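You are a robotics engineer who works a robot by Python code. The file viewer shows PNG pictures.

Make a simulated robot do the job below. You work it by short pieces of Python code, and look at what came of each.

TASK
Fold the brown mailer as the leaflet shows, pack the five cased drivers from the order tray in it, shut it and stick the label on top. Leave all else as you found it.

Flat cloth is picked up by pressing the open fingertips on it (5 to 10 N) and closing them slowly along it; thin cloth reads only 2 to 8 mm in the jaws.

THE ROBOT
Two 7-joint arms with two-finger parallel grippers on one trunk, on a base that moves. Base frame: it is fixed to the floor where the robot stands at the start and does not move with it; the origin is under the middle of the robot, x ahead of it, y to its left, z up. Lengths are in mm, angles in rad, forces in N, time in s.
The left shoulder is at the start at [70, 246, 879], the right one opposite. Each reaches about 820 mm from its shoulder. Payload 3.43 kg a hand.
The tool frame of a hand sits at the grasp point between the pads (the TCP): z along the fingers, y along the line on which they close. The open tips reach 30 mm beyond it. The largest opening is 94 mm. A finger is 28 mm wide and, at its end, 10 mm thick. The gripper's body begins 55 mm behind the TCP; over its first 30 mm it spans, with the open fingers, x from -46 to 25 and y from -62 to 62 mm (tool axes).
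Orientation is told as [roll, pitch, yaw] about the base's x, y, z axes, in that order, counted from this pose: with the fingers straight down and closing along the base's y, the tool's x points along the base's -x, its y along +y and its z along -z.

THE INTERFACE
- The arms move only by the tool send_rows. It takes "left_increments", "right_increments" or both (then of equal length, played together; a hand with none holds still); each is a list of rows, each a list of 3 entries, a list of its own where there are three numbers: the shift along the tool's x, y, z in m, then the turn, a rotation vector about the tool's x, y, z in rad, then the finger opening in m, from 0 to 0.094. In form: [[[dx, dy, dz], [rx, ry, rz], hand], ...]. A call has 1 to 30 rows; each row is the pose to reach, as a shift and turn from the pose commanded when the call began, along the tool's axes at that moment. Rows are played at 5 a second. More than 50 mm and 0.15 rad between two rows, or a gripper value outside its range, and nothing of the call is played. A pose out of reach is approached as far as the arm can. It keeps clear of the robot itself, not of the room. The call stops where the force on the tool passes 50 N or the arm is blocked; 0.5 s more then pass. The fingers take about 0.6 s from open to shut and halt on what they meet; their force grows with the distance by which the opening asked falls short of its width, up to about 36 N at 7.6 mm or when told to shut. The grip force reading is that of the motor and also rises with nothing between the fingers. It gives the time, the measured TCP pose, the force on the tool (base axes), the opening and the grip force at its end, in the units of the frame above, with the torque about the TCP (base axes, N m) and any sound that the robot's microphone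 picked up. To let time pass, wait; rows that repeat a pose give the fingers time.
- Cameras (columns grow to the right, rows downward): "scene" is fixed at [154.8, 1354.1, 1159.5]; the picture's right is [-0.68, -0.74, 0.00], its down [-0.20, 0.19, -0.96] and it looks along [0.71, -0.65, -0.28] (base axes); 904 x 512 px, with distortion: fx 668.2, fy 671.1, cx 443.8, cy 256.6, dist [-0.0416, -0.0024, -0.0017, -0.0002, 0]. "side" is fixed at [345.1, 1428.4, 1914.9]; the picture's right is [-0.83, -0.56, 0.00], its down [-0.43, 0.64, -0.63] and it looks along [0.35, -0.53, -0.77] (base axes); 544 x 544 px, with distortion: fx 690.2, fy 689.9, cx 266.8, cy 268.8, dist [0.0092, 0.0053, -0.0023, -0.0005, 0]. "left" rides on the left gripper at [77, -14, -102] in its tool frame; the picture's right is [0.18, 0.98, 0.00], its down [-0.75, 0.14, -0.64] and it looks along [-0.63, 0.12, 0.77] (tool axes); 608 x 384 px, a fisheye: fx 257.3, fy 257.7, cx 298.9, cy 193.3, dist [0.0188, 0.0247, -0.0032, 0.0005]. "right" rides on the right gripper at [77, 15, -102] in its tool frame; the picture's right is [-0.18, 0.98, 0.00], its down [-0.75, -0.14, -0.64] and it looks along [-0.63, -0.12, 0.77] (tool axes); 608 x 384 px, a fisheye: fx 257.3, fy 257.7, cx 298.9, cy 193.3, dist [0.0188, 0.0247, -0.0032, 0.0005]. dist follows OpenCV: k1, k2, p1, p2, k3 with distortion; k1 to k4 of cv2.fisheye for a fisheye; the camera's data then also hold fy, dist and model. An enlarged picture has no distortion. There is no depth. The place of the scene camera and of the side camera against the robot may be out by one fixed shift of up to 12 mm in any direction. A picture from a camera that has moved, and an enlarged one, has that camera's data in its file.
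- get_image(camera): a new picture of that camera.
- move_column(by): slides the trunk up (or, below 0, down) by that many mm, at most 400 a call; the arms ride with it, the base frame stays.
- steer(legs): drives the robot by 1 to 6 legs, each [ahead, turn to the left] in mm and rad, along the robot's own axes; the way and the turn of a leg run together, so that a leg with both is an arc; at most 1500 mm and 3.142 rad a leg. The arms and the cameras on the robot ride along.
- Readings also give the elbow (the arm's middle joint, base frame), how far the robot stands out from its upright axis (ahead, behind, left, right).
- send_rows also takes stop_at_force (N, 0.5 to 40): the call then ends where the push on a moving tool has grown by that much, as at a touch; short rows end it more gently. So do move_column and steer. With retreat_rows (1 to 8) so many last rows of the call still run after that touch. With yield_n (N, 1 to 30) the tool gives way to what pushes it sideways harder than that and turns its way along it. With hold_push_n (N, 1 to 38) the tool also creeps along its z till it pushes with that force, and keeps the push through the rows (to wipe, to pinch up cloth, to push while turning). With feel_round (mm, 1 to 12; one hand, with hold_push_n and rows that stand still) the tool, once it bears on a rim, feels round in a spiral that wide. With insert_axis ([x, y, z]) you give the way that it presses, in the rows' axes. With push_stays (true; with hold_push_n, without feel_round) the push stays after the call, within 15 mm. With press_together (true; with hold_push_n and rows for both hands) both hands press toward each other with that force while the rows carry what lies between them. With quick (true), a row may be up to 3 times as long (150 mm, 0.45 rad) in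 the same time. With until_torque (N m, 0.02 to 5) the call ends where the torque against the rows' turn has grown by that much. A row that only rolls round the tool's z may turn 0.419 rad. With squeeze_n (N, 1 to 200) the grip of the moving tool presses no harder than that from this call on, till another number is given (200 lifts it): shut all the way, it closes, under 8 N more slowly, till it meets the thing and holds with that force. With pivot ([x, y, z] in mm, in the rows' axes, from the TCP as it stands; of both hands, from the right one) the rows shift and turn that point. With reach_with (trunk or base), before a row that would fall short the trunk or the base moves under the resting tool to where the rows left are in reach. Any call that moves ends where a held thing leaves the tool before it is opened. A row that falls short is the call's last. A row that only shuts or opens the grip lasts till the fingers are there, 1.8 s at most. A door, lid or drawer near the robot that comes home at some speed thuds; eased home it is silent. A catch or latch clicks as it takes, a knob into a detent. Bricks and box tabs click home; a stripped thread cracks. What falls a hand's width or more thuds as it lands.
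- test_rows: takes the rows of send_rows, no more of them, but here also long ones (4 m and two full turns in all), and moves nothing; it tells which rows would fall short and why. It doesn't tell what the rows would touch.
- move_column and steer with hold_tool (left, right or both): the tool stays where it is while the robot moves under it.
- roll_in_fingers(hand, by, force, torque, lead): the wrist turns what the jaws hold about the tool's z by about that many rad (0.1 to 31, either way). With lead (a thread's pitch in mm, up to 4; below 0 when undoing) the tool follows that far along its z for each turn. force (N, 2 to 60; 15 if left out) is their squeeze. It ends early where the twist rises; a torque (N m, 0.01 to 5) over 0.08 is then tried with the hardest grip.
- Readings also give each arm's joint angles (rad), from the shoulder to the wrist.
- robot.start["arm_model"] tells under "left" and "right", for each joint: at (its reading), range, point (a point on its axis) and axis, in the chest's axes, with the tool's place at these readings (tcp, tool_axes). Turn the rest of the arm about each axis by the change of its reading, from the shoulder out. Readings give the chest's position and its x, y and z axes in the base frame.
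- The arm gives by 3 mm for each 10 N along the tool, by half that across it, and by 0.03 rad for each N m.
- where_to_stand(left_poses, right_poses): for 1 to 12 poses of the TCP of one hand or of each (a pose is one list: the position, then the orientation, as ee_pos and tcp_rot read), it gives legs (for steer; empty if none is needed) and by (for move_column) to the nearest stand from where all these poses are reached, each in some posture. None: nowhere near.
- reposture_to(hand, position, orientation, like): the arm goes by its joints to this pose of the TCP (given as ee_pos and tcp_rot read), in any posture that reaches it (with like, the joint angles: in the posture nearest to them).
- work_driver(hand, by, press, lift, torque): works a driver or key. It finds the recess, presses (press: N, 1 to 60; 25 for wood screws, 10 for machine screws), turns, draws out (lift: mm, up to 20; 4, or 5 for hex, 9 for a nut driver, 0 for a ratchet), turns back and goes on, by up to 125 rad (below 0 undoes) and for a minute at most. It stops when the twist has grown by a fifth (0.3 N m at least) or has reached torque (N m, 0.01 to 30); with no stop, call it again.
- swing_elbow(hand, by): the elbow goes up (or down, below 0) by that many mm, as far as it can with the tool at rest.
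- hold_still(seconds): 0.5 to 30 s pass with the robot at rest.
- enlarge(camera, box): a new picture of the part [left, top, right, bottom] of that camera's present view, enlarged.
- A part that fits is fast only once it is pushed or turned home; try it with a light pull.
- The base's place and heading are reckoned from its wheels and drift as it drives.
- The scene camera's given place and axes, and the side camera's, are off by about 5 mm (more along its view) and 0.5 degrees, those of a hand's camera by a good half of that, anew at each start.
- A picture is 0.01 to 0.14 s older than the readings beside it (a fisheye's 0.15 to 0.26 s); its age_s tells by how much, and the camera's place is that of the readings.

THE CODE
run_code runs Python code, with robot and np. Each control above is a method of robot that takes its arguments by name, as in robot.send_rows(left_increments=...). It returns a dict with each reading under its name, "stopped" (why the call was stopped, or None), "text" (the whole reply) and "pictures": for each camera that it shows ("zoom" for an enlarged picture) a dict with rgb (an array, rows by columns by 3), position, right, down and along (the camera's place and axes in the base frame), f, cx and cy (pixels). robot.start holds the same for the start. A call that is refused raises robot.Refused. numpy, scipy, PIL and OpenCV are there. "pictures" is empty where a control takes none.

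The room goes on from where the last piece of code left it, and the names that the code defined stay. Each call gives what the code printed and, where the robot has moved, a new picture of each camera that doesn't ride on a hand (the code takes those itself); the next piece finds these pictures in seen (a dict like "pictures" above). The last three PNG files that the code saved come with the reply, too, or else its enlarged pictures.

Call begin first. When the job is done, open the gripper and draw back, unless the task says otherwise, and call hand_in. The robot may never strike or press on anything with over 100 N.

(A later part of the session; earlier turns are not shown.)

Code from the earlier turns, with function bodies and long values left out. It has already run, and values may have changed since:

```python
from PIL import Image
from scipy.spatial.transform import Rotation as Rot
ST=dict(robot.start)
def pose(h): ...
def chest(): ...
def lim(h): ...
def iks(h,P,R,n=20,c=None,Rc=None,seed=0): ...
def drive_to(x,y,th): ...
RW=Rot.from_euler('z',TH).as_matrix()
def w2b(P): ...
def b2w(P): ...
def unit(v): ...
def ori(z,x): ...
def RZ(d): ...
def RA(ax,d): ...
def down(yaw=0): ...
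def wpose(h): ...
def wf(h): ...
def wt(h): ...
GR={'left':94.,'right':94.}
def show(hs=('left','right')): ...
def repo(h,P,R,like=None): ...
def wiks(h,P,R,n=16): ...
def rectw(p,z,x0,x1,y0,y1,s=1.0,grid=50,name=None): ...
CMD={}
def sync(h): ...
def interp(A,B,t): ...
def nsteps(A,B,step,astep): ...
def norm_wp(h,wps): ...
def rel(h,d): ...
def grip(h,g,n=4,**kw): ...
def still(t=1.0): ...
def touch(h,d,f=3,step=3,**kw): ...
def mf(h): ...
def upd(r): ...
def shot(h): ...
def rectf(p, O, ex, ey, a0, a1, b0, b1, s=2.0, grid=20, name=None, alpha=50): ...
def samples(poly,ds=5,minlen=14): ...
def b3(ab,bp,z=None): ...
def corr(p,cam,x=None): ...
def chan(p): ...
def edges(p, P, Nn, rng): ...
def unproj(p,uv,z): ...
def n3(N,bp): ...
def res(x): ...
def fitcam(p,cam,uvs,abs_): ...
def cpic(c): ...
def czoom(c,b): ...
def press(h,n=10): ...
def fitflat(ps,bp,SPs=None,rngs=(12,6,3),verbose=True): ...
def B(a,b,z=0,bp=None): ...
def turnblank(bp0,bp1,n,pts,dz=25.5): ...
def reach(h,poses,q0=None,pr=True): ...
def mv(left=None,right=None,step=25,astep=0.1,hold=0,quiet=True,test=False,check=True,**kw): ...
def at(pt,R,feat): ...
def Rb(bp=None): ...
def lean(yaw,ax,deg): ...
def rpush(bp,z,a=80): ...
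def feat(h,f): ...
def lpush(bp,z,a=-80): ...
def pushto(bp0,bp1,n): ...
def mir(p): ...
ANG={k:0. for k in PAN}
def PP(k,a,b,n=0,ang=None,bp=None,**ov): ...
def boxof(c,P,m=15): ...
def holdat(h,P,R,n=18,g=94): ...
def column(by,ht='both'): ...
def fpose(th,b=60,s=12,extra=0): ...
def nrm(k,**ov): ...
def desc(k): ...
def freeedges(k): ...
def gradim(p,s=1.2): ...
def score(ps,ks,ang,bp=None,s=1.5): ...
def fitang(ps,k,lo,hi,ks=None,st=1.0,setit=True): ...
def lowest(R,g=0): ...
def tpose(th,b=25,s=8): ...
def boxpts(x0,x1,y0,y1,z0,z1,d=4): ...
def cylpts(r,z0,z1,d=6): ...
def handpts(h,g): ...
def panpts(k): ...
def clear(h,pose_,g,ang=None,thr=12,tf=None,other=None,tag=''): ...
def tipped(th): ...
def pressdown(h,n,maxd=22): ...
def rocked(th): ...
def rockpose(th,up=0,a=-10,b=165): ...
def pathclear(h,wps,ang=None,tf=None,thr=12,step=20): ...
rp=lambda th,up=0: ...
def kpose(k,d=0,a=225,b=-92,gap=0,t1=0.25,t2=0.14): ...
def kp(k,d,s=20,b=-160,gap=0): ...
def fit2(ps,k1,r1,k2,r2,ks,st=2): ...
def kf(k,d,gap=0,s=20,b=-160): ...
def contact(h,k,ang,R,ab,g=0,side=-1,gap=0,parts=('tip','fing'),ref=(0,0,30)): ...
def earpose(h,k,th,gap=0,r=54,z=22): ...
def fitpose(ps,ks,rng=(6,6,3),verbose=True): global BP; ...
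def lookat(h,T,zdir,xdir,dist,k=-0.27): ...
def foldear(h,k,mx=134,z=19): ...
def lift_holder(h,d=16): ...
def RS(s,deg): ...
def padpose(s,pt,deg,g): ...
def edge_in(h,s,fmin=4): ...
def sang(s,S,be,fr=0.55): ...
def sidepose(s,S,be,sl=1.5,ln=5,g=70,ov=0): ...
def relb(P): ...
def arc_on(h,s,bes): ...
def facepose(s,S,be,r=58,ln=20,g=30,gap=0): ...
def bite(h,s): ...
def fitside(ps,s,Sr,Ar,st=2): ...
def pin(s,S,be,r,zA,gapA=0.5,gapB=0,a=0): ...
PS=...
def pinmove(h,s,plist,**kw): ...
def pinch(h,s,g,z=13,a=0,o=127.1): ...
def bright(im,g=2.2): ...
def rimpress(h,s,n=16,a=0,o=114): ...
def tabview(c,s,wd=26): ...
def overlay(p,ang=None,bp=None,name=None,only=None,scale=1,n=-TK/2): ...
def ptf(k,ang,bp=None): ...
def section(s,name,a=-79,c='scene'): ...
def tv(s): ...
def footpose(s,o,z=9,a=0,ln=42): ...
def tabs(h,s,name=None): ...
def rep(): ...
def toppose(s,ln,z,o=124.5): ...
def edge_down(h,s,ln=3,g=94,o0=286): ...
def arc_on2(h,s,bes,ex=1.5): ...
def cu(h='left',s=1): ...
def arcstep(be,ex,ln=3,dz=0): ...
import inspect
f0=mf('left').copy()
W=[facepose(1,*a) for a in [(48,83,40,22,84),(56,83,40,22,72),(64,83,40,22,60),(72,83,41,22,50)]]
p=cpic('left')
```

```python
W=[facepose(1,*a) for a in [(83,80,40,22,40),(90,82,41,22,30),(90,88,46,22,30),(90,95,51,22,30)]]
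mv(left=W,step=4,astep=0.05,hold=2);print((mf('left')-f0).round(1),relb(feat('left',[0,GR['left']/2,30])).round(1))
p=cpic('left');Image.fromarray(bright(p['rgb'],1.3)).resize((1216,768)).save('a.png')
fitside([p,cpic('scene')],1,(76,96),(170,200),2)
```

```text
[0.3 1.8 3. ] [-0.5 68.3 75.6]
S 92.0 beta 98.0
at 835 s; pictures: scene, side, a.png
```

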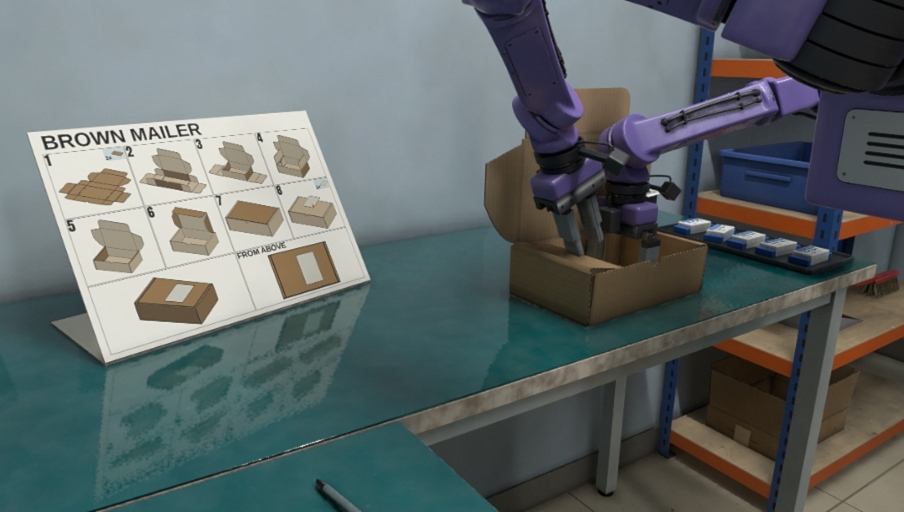

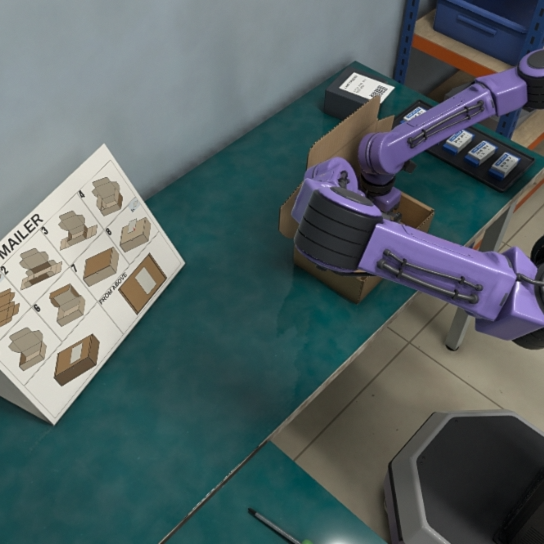

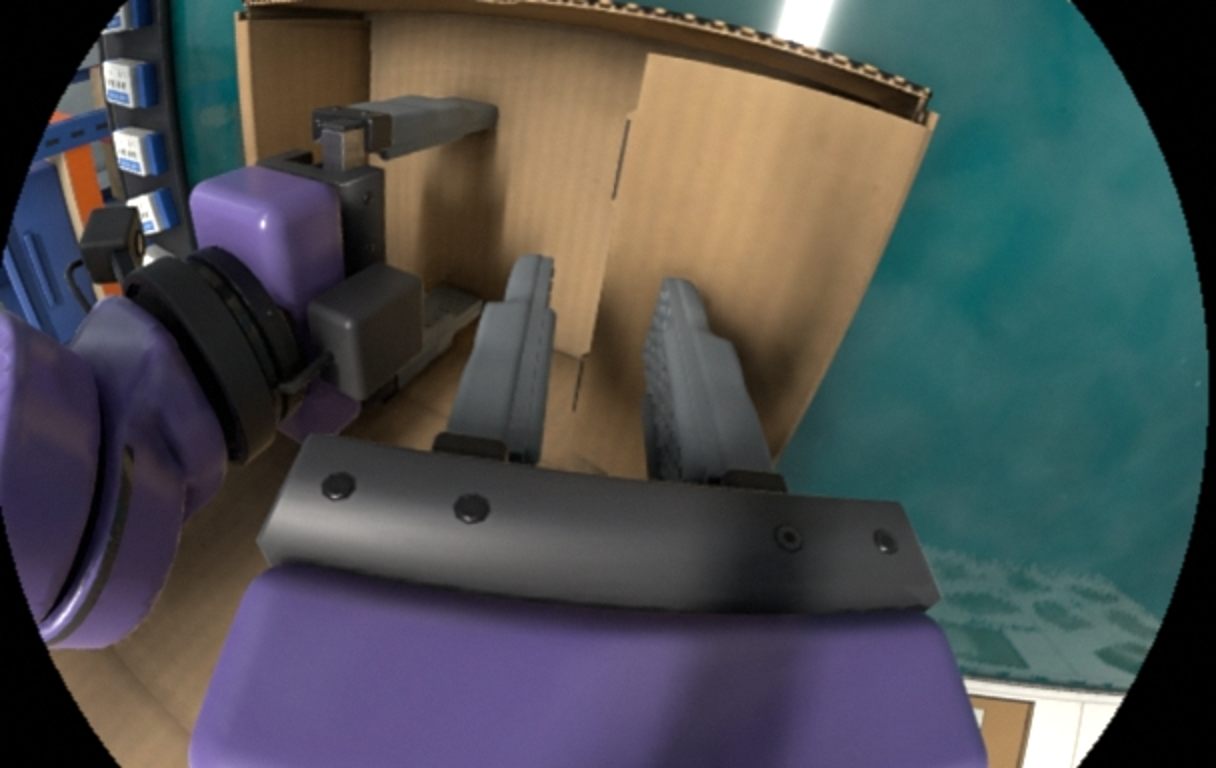

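```python
W=[facepose(1,90,be,r,ln,30) for be,r,ln in [(102,54,22),(110,57,21),(118,58,20),(124,58,19),(130,58,18)]]
mv(left=W,step=4,astep=0.05,hold=2);print((mf('left')-f0).round(1),relb(feat('left',[0,GR['left']/2,30])).round(1))
p=cpic('left');Image.fromarray(bright(p['rgb'],1.3)).resize((1216,768)).save('b.png')
fitside([p,cpic('scene')],1,(70,96),(200,240),2)
W=[facepose(1,90,115),facepose(1,88,100),facepose(1,80,90),facepose(1,70,82),facepose(1,60,76),facepose(1,60,76,gap=15)]
mv(left=W,step=6,astep=0.05,hold=2);print((mf('left')-f0).round(1))
p=cpic('left');Image.fromarray(bright(p['rgb'],1.3)).resize((1216,768)).save('a.png')
fitside([p,cpic('scene')],1,(50,86),(130,190),2)
```

```text
[-1.4  0.3  2.5] [-0.7 70.7 40.9]
S 92.0 beta 108.0
[-0.9 -0.1  0.9]
S 64.0 beta 84.0
at 843 s; pictures: scene, side, b.png, a.png
```

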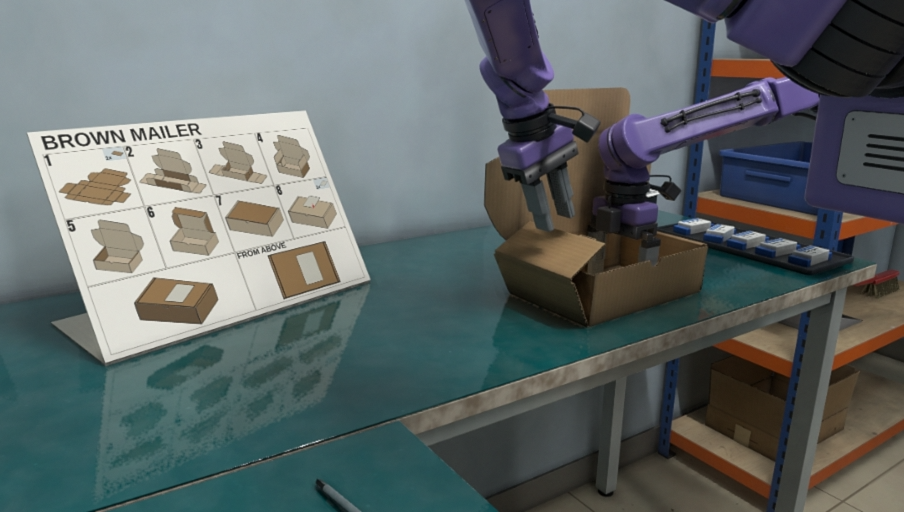

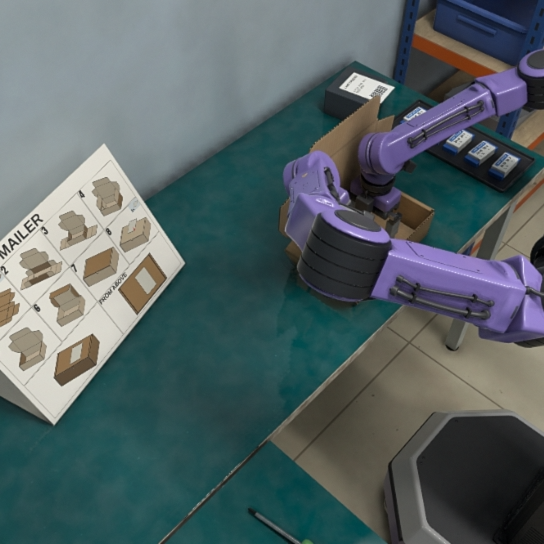

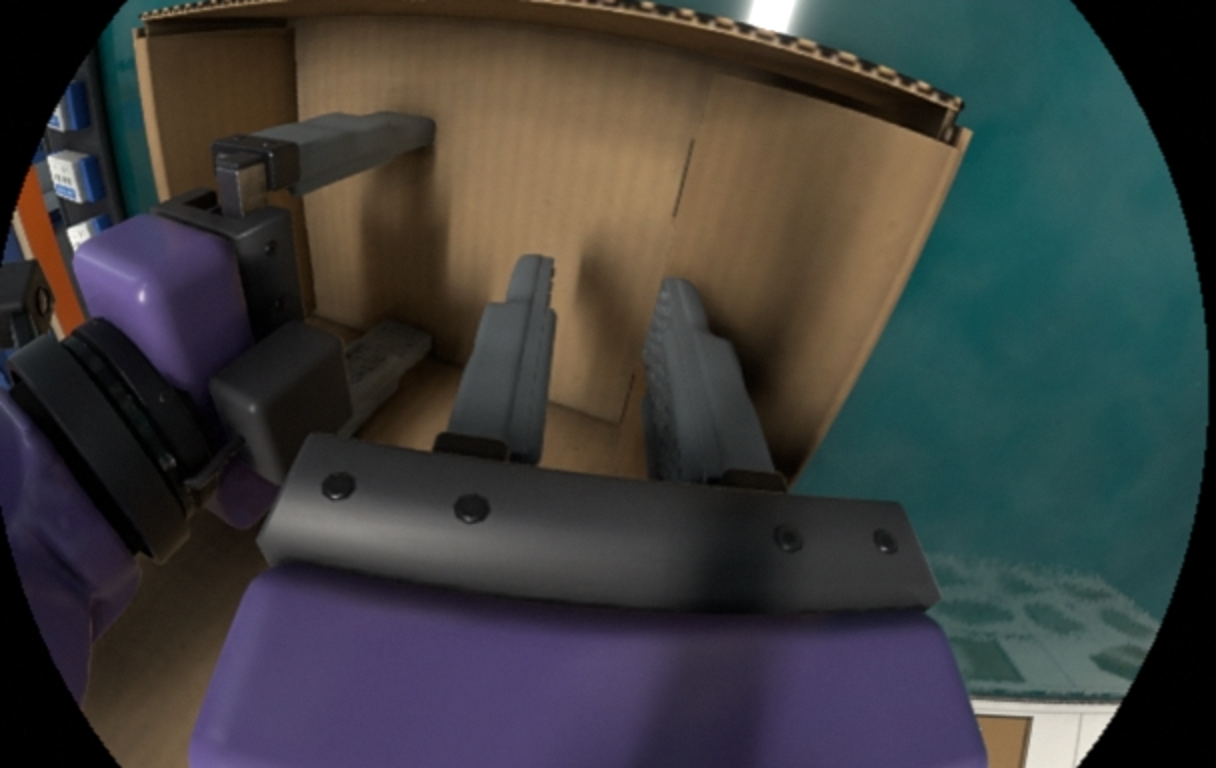

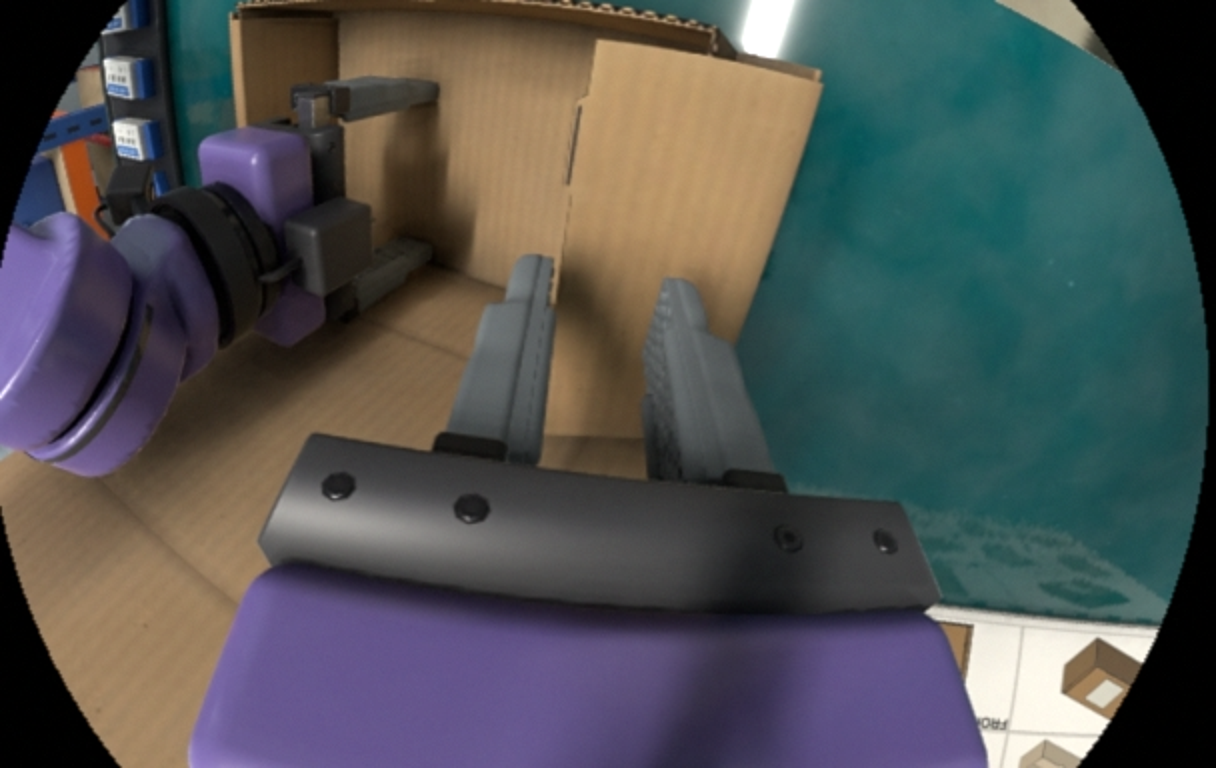

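```python
w0=pin(1,64,84,55,66,6,6);print(relb(w0[0]).round(1),w0[2],w0[1][:,2].round(2))
g=max(74,round(w0[2]));
P0,R0=w0[0],w0[1]
W=[(CMD['left'][0]+[0,10,25],CMD['left'][1],30),(P0-R0[:,2]*50,R0,g),(P0-R0[:,2]*50,R0,g),(P0,R0,g)]
print(mv(left=W,test=True)['text']);pathclear('left',W)
oth=('right',CMD['right'],94)
for q in PS:
    w=pin(1,*q);clear('left',w,w[2],ang={**ANG,**sang(1,q[0],q[1])},thr=3,other=oth,tag=str(q)+f' g {w[2]:.0f}')
```

```text
[ -0.  159.6 101. ] 70.7245118664315 [ 0.   -0.75 -0.66]
every row is in reach
every row is in reach
 seg 3 tip-SL 8, tip-ML 11, tip-IL 7
pathclear done
(68, 86, 55, 66) g 64 left tip-SL 1, hands 149
(78, 87, 55, 64) g 64 left tip-SL 1, hands 127
(86, 90, 55, 60) g 65 left tip-SL 1, hands 110
(90, 98, 55, 53) g 64 left tip-SL 1, hands 102
(90, 110, 55, 44) g 62 left tip-SL 1, hands 101
(90, 120, 56, 38) g 58 left tip-SL 1, hands 99
(90, 130, 57, 33) g 53 left tip-SL 1, hands 99
(90, 140, 58, 27) g 46 left tip-SL 1, tip-ML -1, tip-IL -1, hands 102
(90, 150, 60, 22) g 39 left tip-FL 3, tip-KL 0, tip-SL -1, tip-ML -1, tip-IL -1, fing-SL -0, fing-ML 0, hands 107
(90, 158, 61, 18) g 32 left tip-FL -1, tip-KL -1, tip-SL -1, tip-IL -0, fing-SL -1, fing-ML -0, hands 114
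(90, 165, 62, 15) g 25 left tip-FL -1, tip-KL -1, tip-SL -1, tip-IL -0, fing-SL 0, hands 121
at 843 s; pictures: scene, side
```

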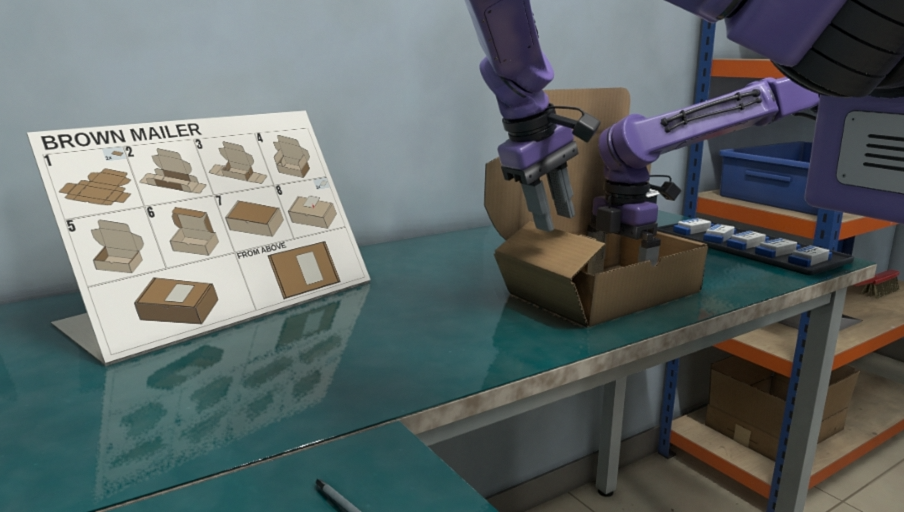

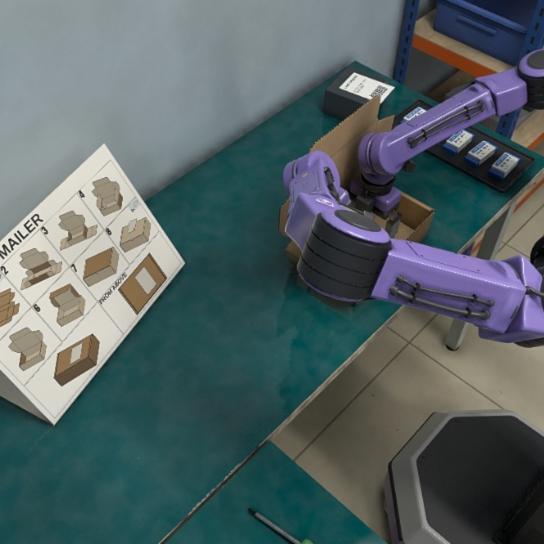

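```python
mv(left=W,step=12,astep=0.08,hold=2);f0=mf('left').copy()
pinmove('left',1,[(64,84,55,66)]+PS[:3])
pinmove('left',1,PS[3:6])
p=cpic('left');Image.fromarray(bright(p['rgb'],1.3)).resize((1216,768)).save('a.png')
print(mf('right').round(1))
```

```text
(86, 90, 55, 60) [ 0.2  1.1 -0.2] w 64.4 gf 0.2
(90, 120, 56, 38) [-0.3  4.5 -0.1] w 58.9 gf 1.3
[-1.  -3.5 23.4]
at 856 s; pictures: scene, side, a.png
```

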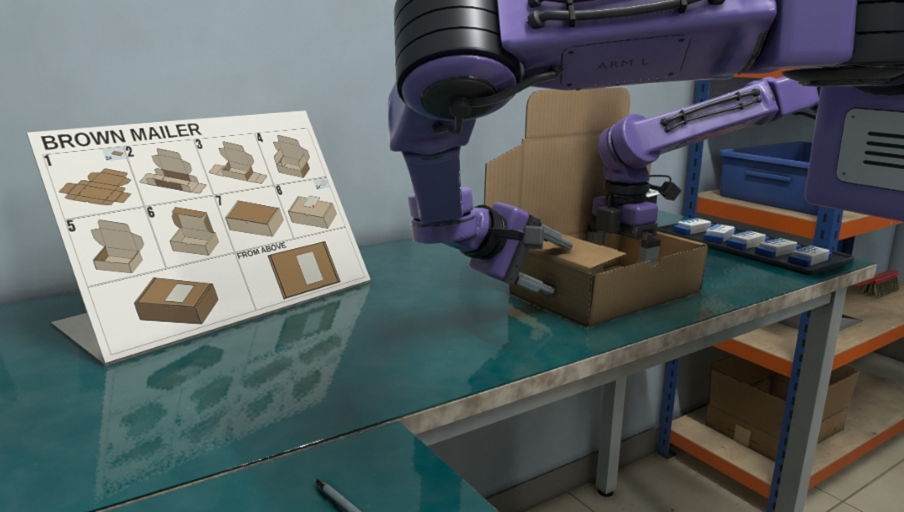

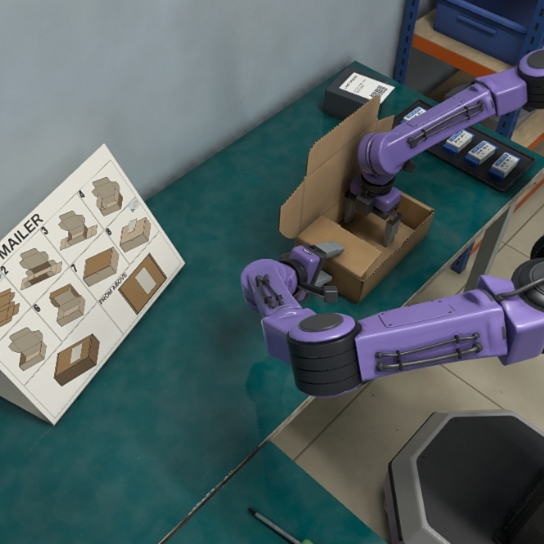

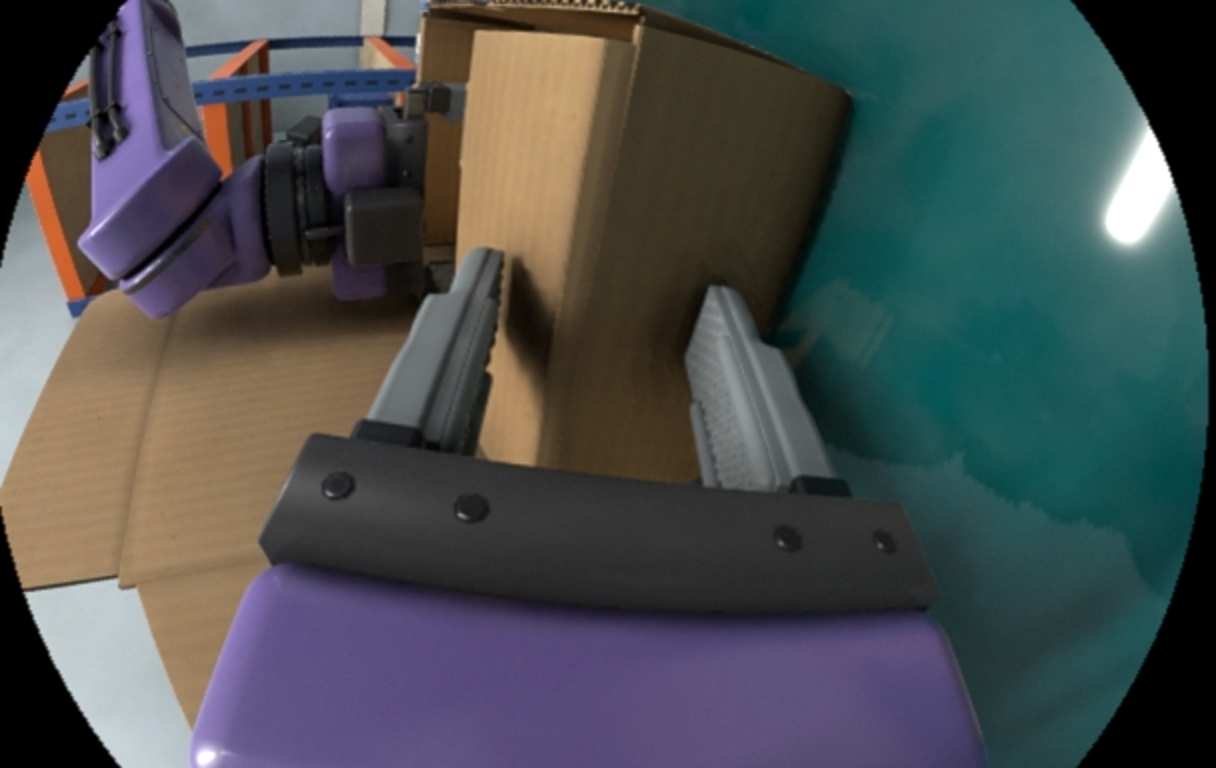

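```python
show()
for q in PS:
    w=pin(1,*q);print(q,relb(w[0]).round(0),np.degrees(np.arctan2(-w[1][1,2],-w[1][2,2])).round(0),round(w[2],1))
print(relb(CMD['left'][0]),CMD['left'][1].round(2))
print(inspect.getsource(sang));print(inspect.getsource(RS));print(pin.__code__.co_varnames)
```

```text
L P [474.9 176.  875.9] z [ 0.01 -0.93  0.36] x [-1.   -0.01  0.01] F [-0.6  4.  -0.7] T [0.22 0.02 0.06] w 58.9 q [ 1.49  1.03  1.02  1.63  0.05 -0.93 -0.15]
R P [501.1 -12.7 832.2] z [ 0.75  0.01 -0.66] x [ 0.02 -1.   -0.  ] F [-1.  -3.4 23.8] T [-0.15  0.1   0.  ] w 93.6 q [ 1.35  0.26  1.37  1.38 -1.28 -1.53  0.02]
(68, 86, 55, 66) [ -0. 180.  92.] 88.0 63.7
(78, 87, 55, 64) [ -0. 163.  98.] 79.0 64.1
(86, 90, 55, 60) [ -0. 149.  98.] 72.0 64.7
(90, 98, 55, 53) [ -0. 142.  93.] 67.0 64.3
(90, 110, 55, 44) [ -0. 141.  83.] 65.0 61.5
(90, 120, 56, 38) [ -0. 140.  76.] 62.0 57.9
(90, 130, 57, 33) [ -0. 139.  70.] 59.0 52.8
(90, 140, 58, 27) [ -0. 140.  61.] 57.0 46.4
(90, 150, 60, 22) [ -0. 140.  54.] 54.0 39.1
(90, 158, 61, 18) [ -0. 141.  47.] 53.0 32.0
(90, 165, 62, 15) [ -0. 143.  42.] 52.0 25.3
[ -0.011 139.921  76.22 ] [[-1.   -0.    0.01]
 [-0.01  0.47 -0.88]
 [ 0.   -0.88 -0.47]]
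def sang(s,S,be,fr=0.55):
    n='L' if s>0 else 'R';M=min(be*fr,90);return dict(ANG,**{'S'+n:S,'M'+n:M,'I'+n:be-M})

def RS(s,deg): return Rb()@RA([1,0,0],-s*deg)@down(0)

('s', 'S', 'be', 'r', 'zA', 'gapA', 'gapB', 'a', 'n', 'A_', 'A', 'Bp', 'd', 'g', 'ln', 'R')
at 856 s; pictures: none, as the robot has not moved
```

```python
import types,builtins
def deps():
    out={}
    def names(c):
        s=set(c.co_names)
        for k in c.co_consts:
            if isinstance(k,types.CodeType): s|=names(k)
        return s
    for n,f in list(globals().items()):
        if isinstance(f,types.FunctionType) and f.__globals__ is globals():
            for m in names(f.__code__):
                if m in globals() and not isinstance(globals()[m],(types.FunctionType,types.ModuleType,type)): out.setdefault(m,[]).append(n)
    return out
print({k:v[:4] for k,v in deps().items()})
```

```text
{'robot': ['pic', 'zoom', 'drive_to', 'repo'], 'ST': ['upd', 'pose', 'chest', 'drive_to'], 'R0': ['rpy2R', 'R2rpy', 'down'], 'AM': ['fk', 'lim'], 'RW': ['w2b', 'b2w', 'wpose', 'wf'], 'OW': ['w2b', 'b2w'], 'CMD': ['sync', 'norm_wp', 'mv', 'rel'], 'GR': ['norm_wp', 'mv', 'pathclear', 'arc_on'], 'LOG': ['mv'], 'CAL': ['shot', 'res'], 'ZB': ['b3', 'res', 'fitflat', 'B'], 'CORR': ['corr', 'fitcam'], 'SN': ['res', 'fitflat'], 'obs': ['res'], 'SP': ['res', 'fitflat'], 'x': ['fitcam', 'fitflat', 'fitpose'], 'BP0': ['fitcam'], 'BP': ['B', 'Rb', 'ptf', 'fitpose'], 'Rp': ['rpush'], 'Lp': ['lpush'], 'PAN': ['ptf', 'overlay', 'desc', 'freeedges'], 'HZ': ['ptf'], 'TK': ['ptf', 'fpose', 'score', 'tpose'], 'ANG': ['PP', 'overlay', 'nrm', 'fitang'], 'S0': ['boxof', 'cu'], 'RF': ['fpose', 'tpose'], 'FE': ['score'], 'PT': ['clear', 'pathclear', 'contact'], 'fL': ['rockpose'], 'LH': ['rockpose'], 'RK': ['kp', 'kf'],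 'CAMP': ['lookat'], 'f0': ['arc_on', 'bite', 'pinmove', 'pinch'], 'fr0': ['rep'], 'fl0': ['rep'], 'fe': ['arcstep'], 'pS': ['arcstep'], 'CS': ['arcstep']}
at 856 s; pictures: none, as the robot has not moved
```

```python
R0=np.diag([-1.,1.,-1.])
show();print(np.degrees(Rot.from_matrix(wpose('left')[1].T@CMD['left'][1]).magnitude()),np.degrees(Rot.from_matrix(wpose('right')[1].T@CMD['right'][1]).magnitude()))
gg=GR['left'];A_=feat('left',[0,gg/2,30]);print(relb(A_),gg)
wt=pin(1,*PS[5]);At=wt[0]+wt[1]@np.array([0,wt[2]/2,30]);print(relb(At),np.degrees(np.arctan2(-wt[1][1,2],-wt[1][2,2])))
Wl=[(at(At,RS(1,l),[0,gg/2,30]),RS(1,l),gg) for l in (55,48,41,34,27,20,15)]
mv(left=Wl,step=6,astep=0.06,hold=2);print((mf('left')-f0).round(1))
p=cpic('left');Image.fromarray(bright(p['rgb'],1.3)).resize((1216,768)).save('a.png')
```

```text
L P [474.9 176.  875.9] z [ 0.01 -0.89 -0.46] x [-1.   -0.01  0.  ] F [-0.6  4.  -0.7] T [0.22 0.02 0.06] w 58.9 q [ 1.49  1.03  1.02  1.63  0.05 -0.93 -0.15]
R P [501.1 -12.7 832.2] z [-0.  0. -1.] x [ 0.01 -1.   -0.  ] F [-1.  -3.4 23.8] T [-0.15  0.1   0.  ] w 93.6 q [ 1.35  0.26  1.37  1.38 -1.28 -1.53  0.02]
0.3859824157996341 0.5072299190820303
[ -1.954 125.365  32.654] 57.93960199477176
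[  0.  126.9  36.6] 13.689871405507875
[1.4 4.8 1.3]
at 861 s; pictures: scene, side, a.png
```

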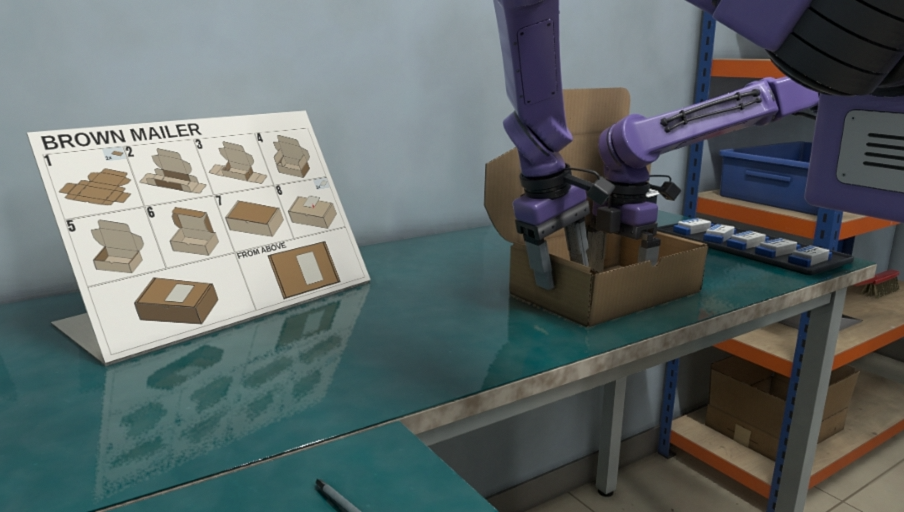

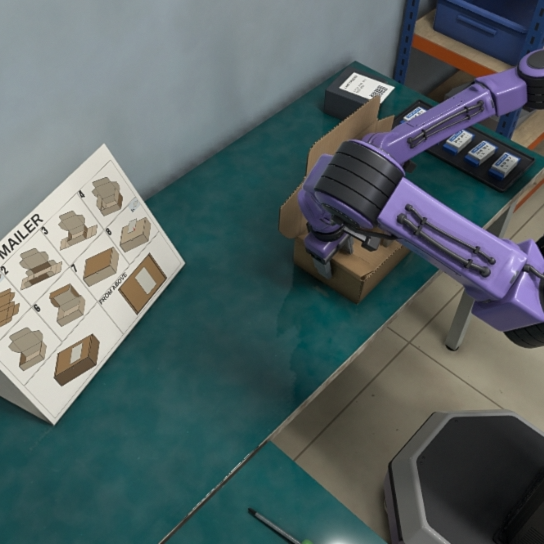

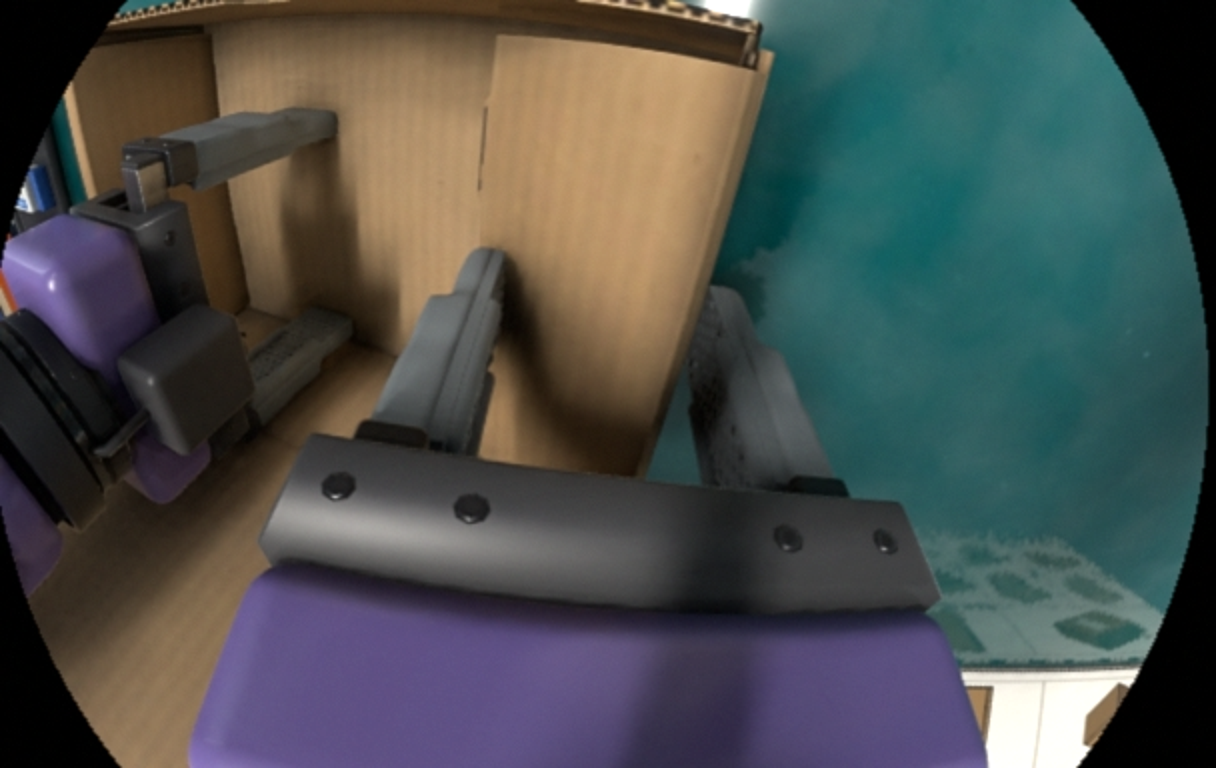

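```python
pinmove('left',1,PS[6:8]);pinmove('left',1,PS[8:10]);pinmove('left',1,PS[10:])
pinch('left',1,22,z=15);pinch('left',1,18,z=16)
print(mf('right').round(1))
p=cpic('left');Image.fromarray(bright(p['rgb'],1.3)).resize((1216,768)).save('a.png')
tabs('left',1,'b.png');
```

```text
(90, 140, 58, 27) [-0.3  2.8  1.6] w 46.4 gf 2.9
>> stopped in row 6 (left hand): the held thing left the tool; the commanded pose is now the measured one
Traceback (most recent call last):
  File "code123", line 1, in <module>
    pinmove('left',1,PS[6:8]);pinmove('left',1,PS[8:10]);pinmove('left',1,PS[10:])
                              ~~~~~~~^^^^^^^^^^^^^^^^^^^
  File "code75", line 8, in pinmove
    r=mv(**{h:W},step=6,astep=0.06,hold=2,**kw);print(plist[-1],(mf(h)-f0).round(1),'w',ST[h+'_width'],'gf',ST[h+'_grasp_force']);return r
  File "code25", line 37, in mv
    if 'stop_at_force' not in kw and 'until_torque' not in kw: raise RuntimeError('stopped')
                                                               ^^^^^^^^^^^^^^^^^^^^^^^^^^^^^
RuntimeError: stopped
at 866 s; pictures: scene, side
```

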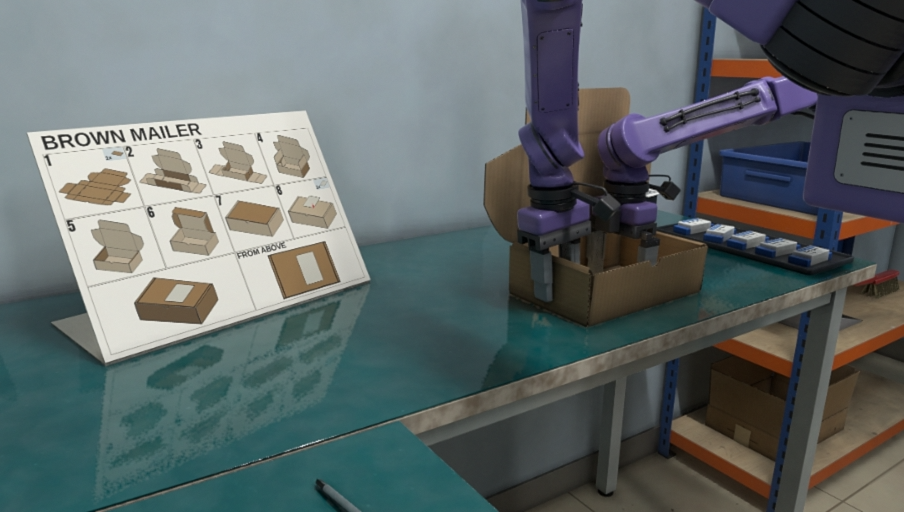

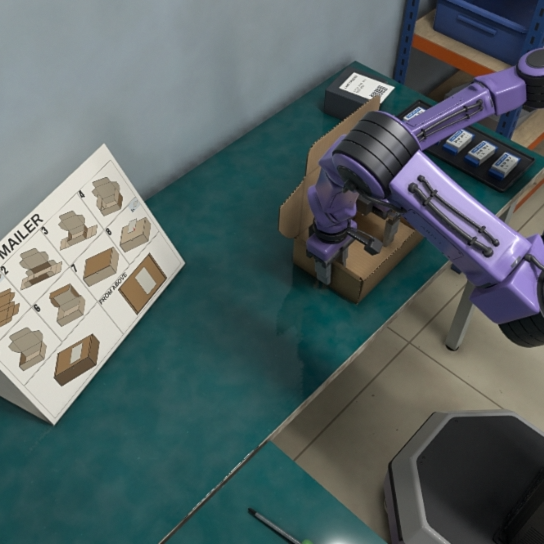

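```python
show();print(GR,relb(feat('left',[0,ST['left_width']/2,30])).round(1),(mf('left')-f0).round(1))
p=cpic('left');Image.fromarray(bright(p['rgb'],1.3)).resize((1216,768)).save('a.png')
```

```text
Traceback (most recent call last):
  File "code124", line 1, in <module>
    show();print(GR,relb(feat('left',[0,ST['left_width']/2,30])).round(1),(mf('left')-f0).round(1))
    ~~~~^^
  File "code10", line 20, in show
    print(h[0].upper(),'P',P.round(1),'z',R[:,2].round(2),'x',R[:,0].round(2),'F',wf(h).round(1),'T',wt(h).round(2),'w',ST[h+'_width'],'q',np.round(ST[h+'_joint angles'],2))
                                                                                                     ~~^^^
TypeError: 'tuple' object is not callable
at 866 s; pictures: none, as the robot has not moved
```

```python
print([k for k in ST if k.startswith('left')])
kt=[k for k in ST if k.startswith('left') and 'torque' in k][0][4:]
def wt(h): return RW.T@np.array(ST[h+kt])
KEEP={n:v for n,v in globals().items() if isinstance(v,types.FunctionType) or n in('R0','RW','OW','S0','PAN','PT','FE','CAMP','CORR','AM')}
def guard():
    for n,v in KEEP.items():
        c=globals().get(n)
        if c is not v and not isinstance(c,types.FunctionType): print('restoring',n);globals()[n]=v
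show();print(GR,relb(feat('left',[0,ST['left_width']/2,30])).round(1),(mf('left')-f0).round(1))
p=cpic('left');Image.fromarray(bright(p['rgb'],1.3)).resize((1216,768)).save('a.png')
```

```text
['left_ee_pos', 'left_tcp_rot', 'left_ft_force', 'left_torque', 'left_width', 'left_grasp_force', 'left_joint angles', 'left_elbow', "left joints allow a turn about the tool's z of", 'left_mean force']
L P [476.  146.7 850. ] z [-0.01 -0.1  -0.99] x [-1.   -0.    0.01] F [ 0.1 -0.9 -1.1] T [ 0.02 -0.01  0.07] w 39.2 q [ 2.13  0.19  0.36  1.78 -0.53 -0.57  0.81]
R P [501.6 -12.6 832.5] z [-0.  0. -1.] x [ 0.01 -1.   -0.  ] F [-2.5 -0.9  2.6] T [-0.03 -0.09 -0.01] w 93.3 q [ 1.36  0.26  1.37  1.39 -1.28 -1.53  0.03]
{'left': np.float64(32.045376828866075), 'right': 94} [ -1.1 125.7  14.5] [0.5 1.6 2.7]
at 866 s; pictures: a.png
```

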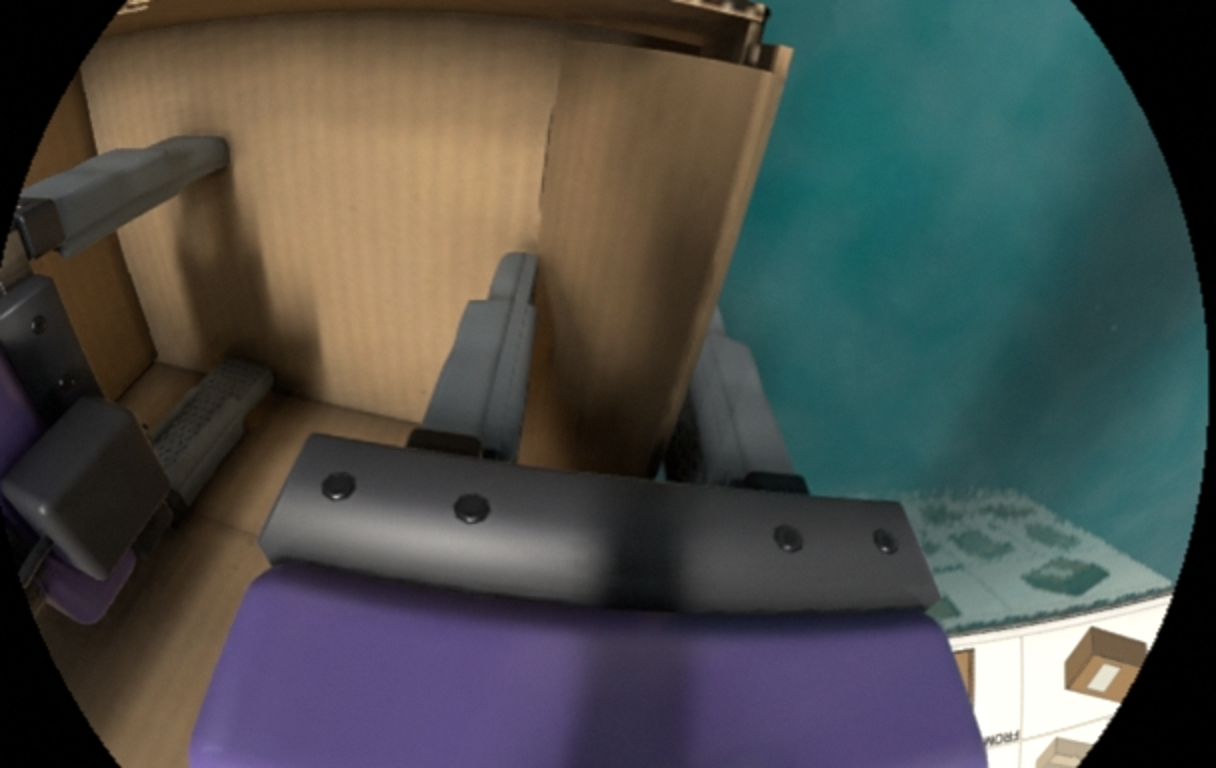

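```python
GR['left']=39.2
pressdown('right',22)
def safe(fn,*a,**k):
    try: return fn(*a,**k)
    except RuntimeError as e:
        print('ERR',e)
        for h in('left','right'): GR[h]=ST[h+'_width'] if h=='left' else GR[h]
        return None
for q_ in PS[9:]:
    if safe(pinmove,'left',1,[q_]) is None: break
print(mf('right').round(1))
p=cpic('left');Image.fromarray(bright(p['rgb'],1.3)).resize((1216,768)).save('a.png')
tabs('left',1,'b.png');
```

```text
pressed right 0 [ 0.2 -1.9 23.7]
(90, 158, 61, 18) [-0.1 -0.7  0.1] w 32.2 gf 0.5
(90, 165, 62, 15) [-0.2 -1.3  1.1] w 26.0 gf 3.0
[-0.1 -0.   3.1]
at 870 s; pictures: scene, side, a.png, b.png
```

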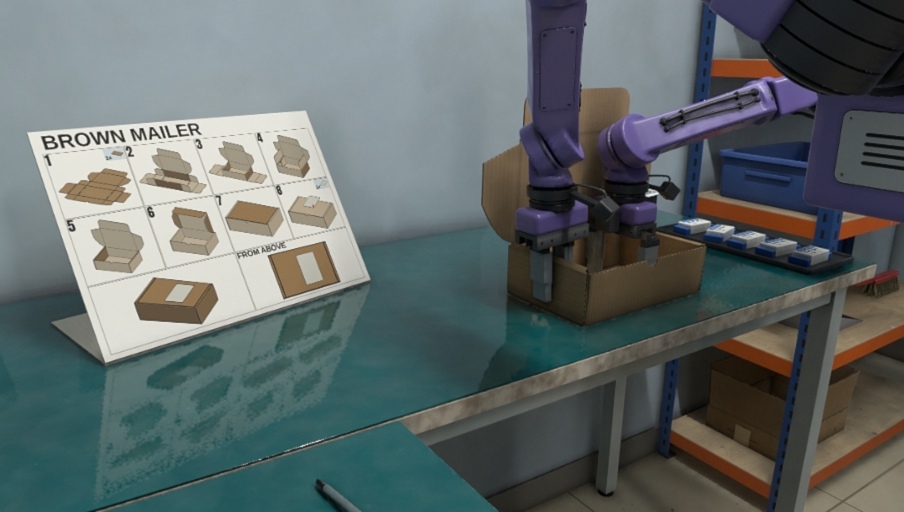

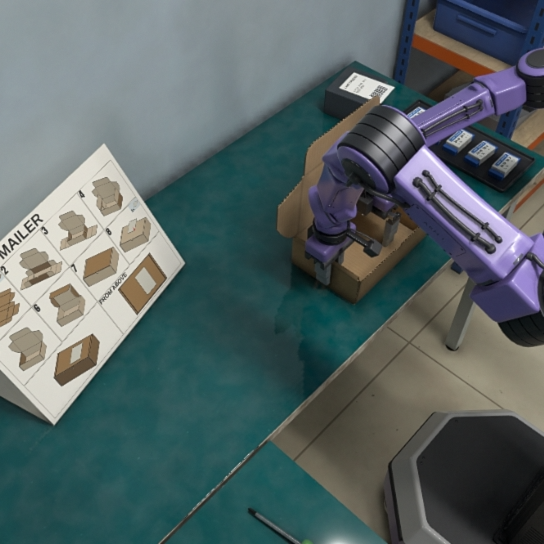

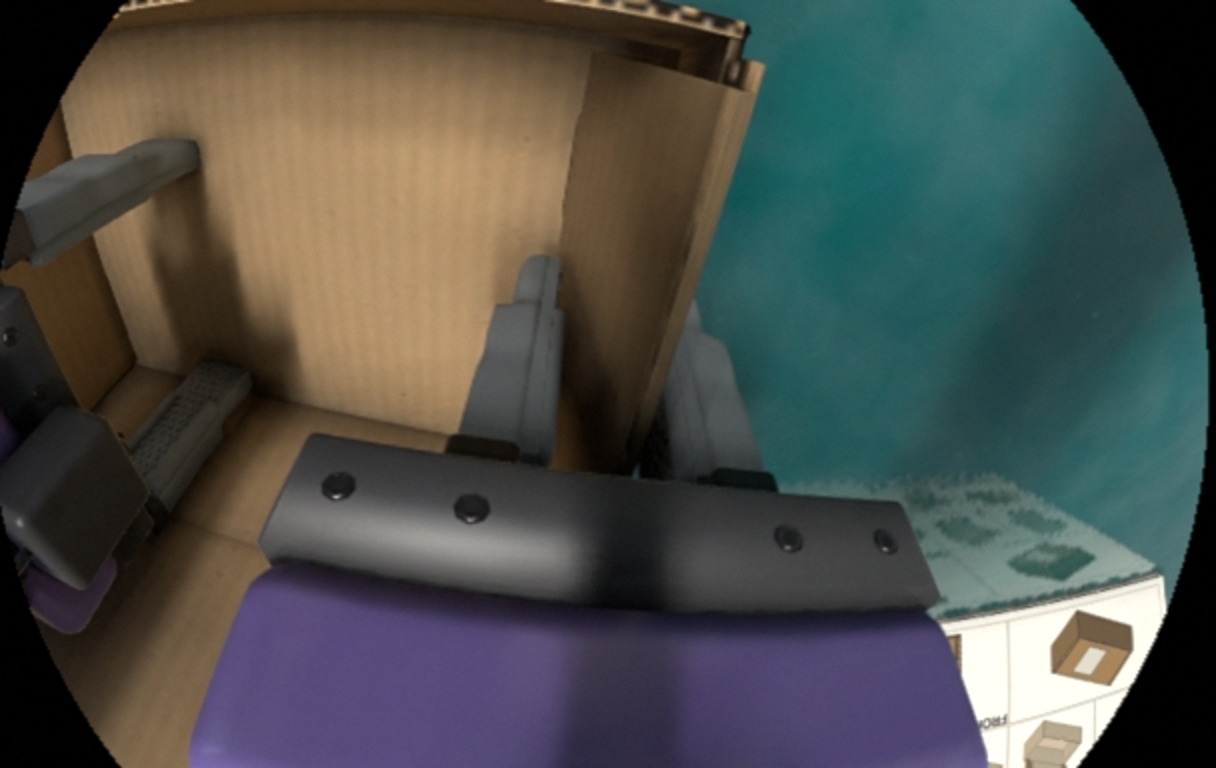

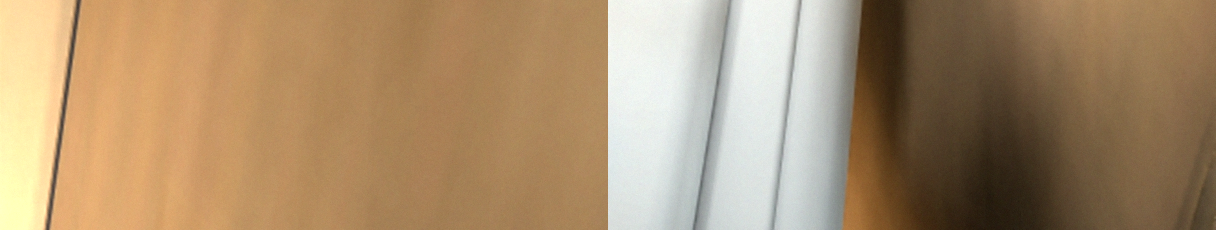

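```python
for g_,z_ in((22,15),(18,16),(14,17)):
    if safe(pinch,'left',1,g_,z=z_) is None: break
sync('right');still(0.6) if 'seconds' in inspect.signature(still).parameters or True else None
print(mf('right').round(1));pressdown('right',22)
p=cpic('left');Image.fromarray(bright(p['rgb'],1.3)).resize((1216,768)).save('a.png')
```

```text
22 [1.3 1.4 2.2] w 22.8 gf 5.8
18 [-0.3  2.1  0.1] w 19.2 gf 5.2
14 [ 0.1  0.9 -1.2] w 15.1 gf 8.1
[-0.8 -0.3  3.9]
pressed right 8.0 [-2.2 -3.4 20.4]
at 878 s; pictures: scene, side, a.png
```

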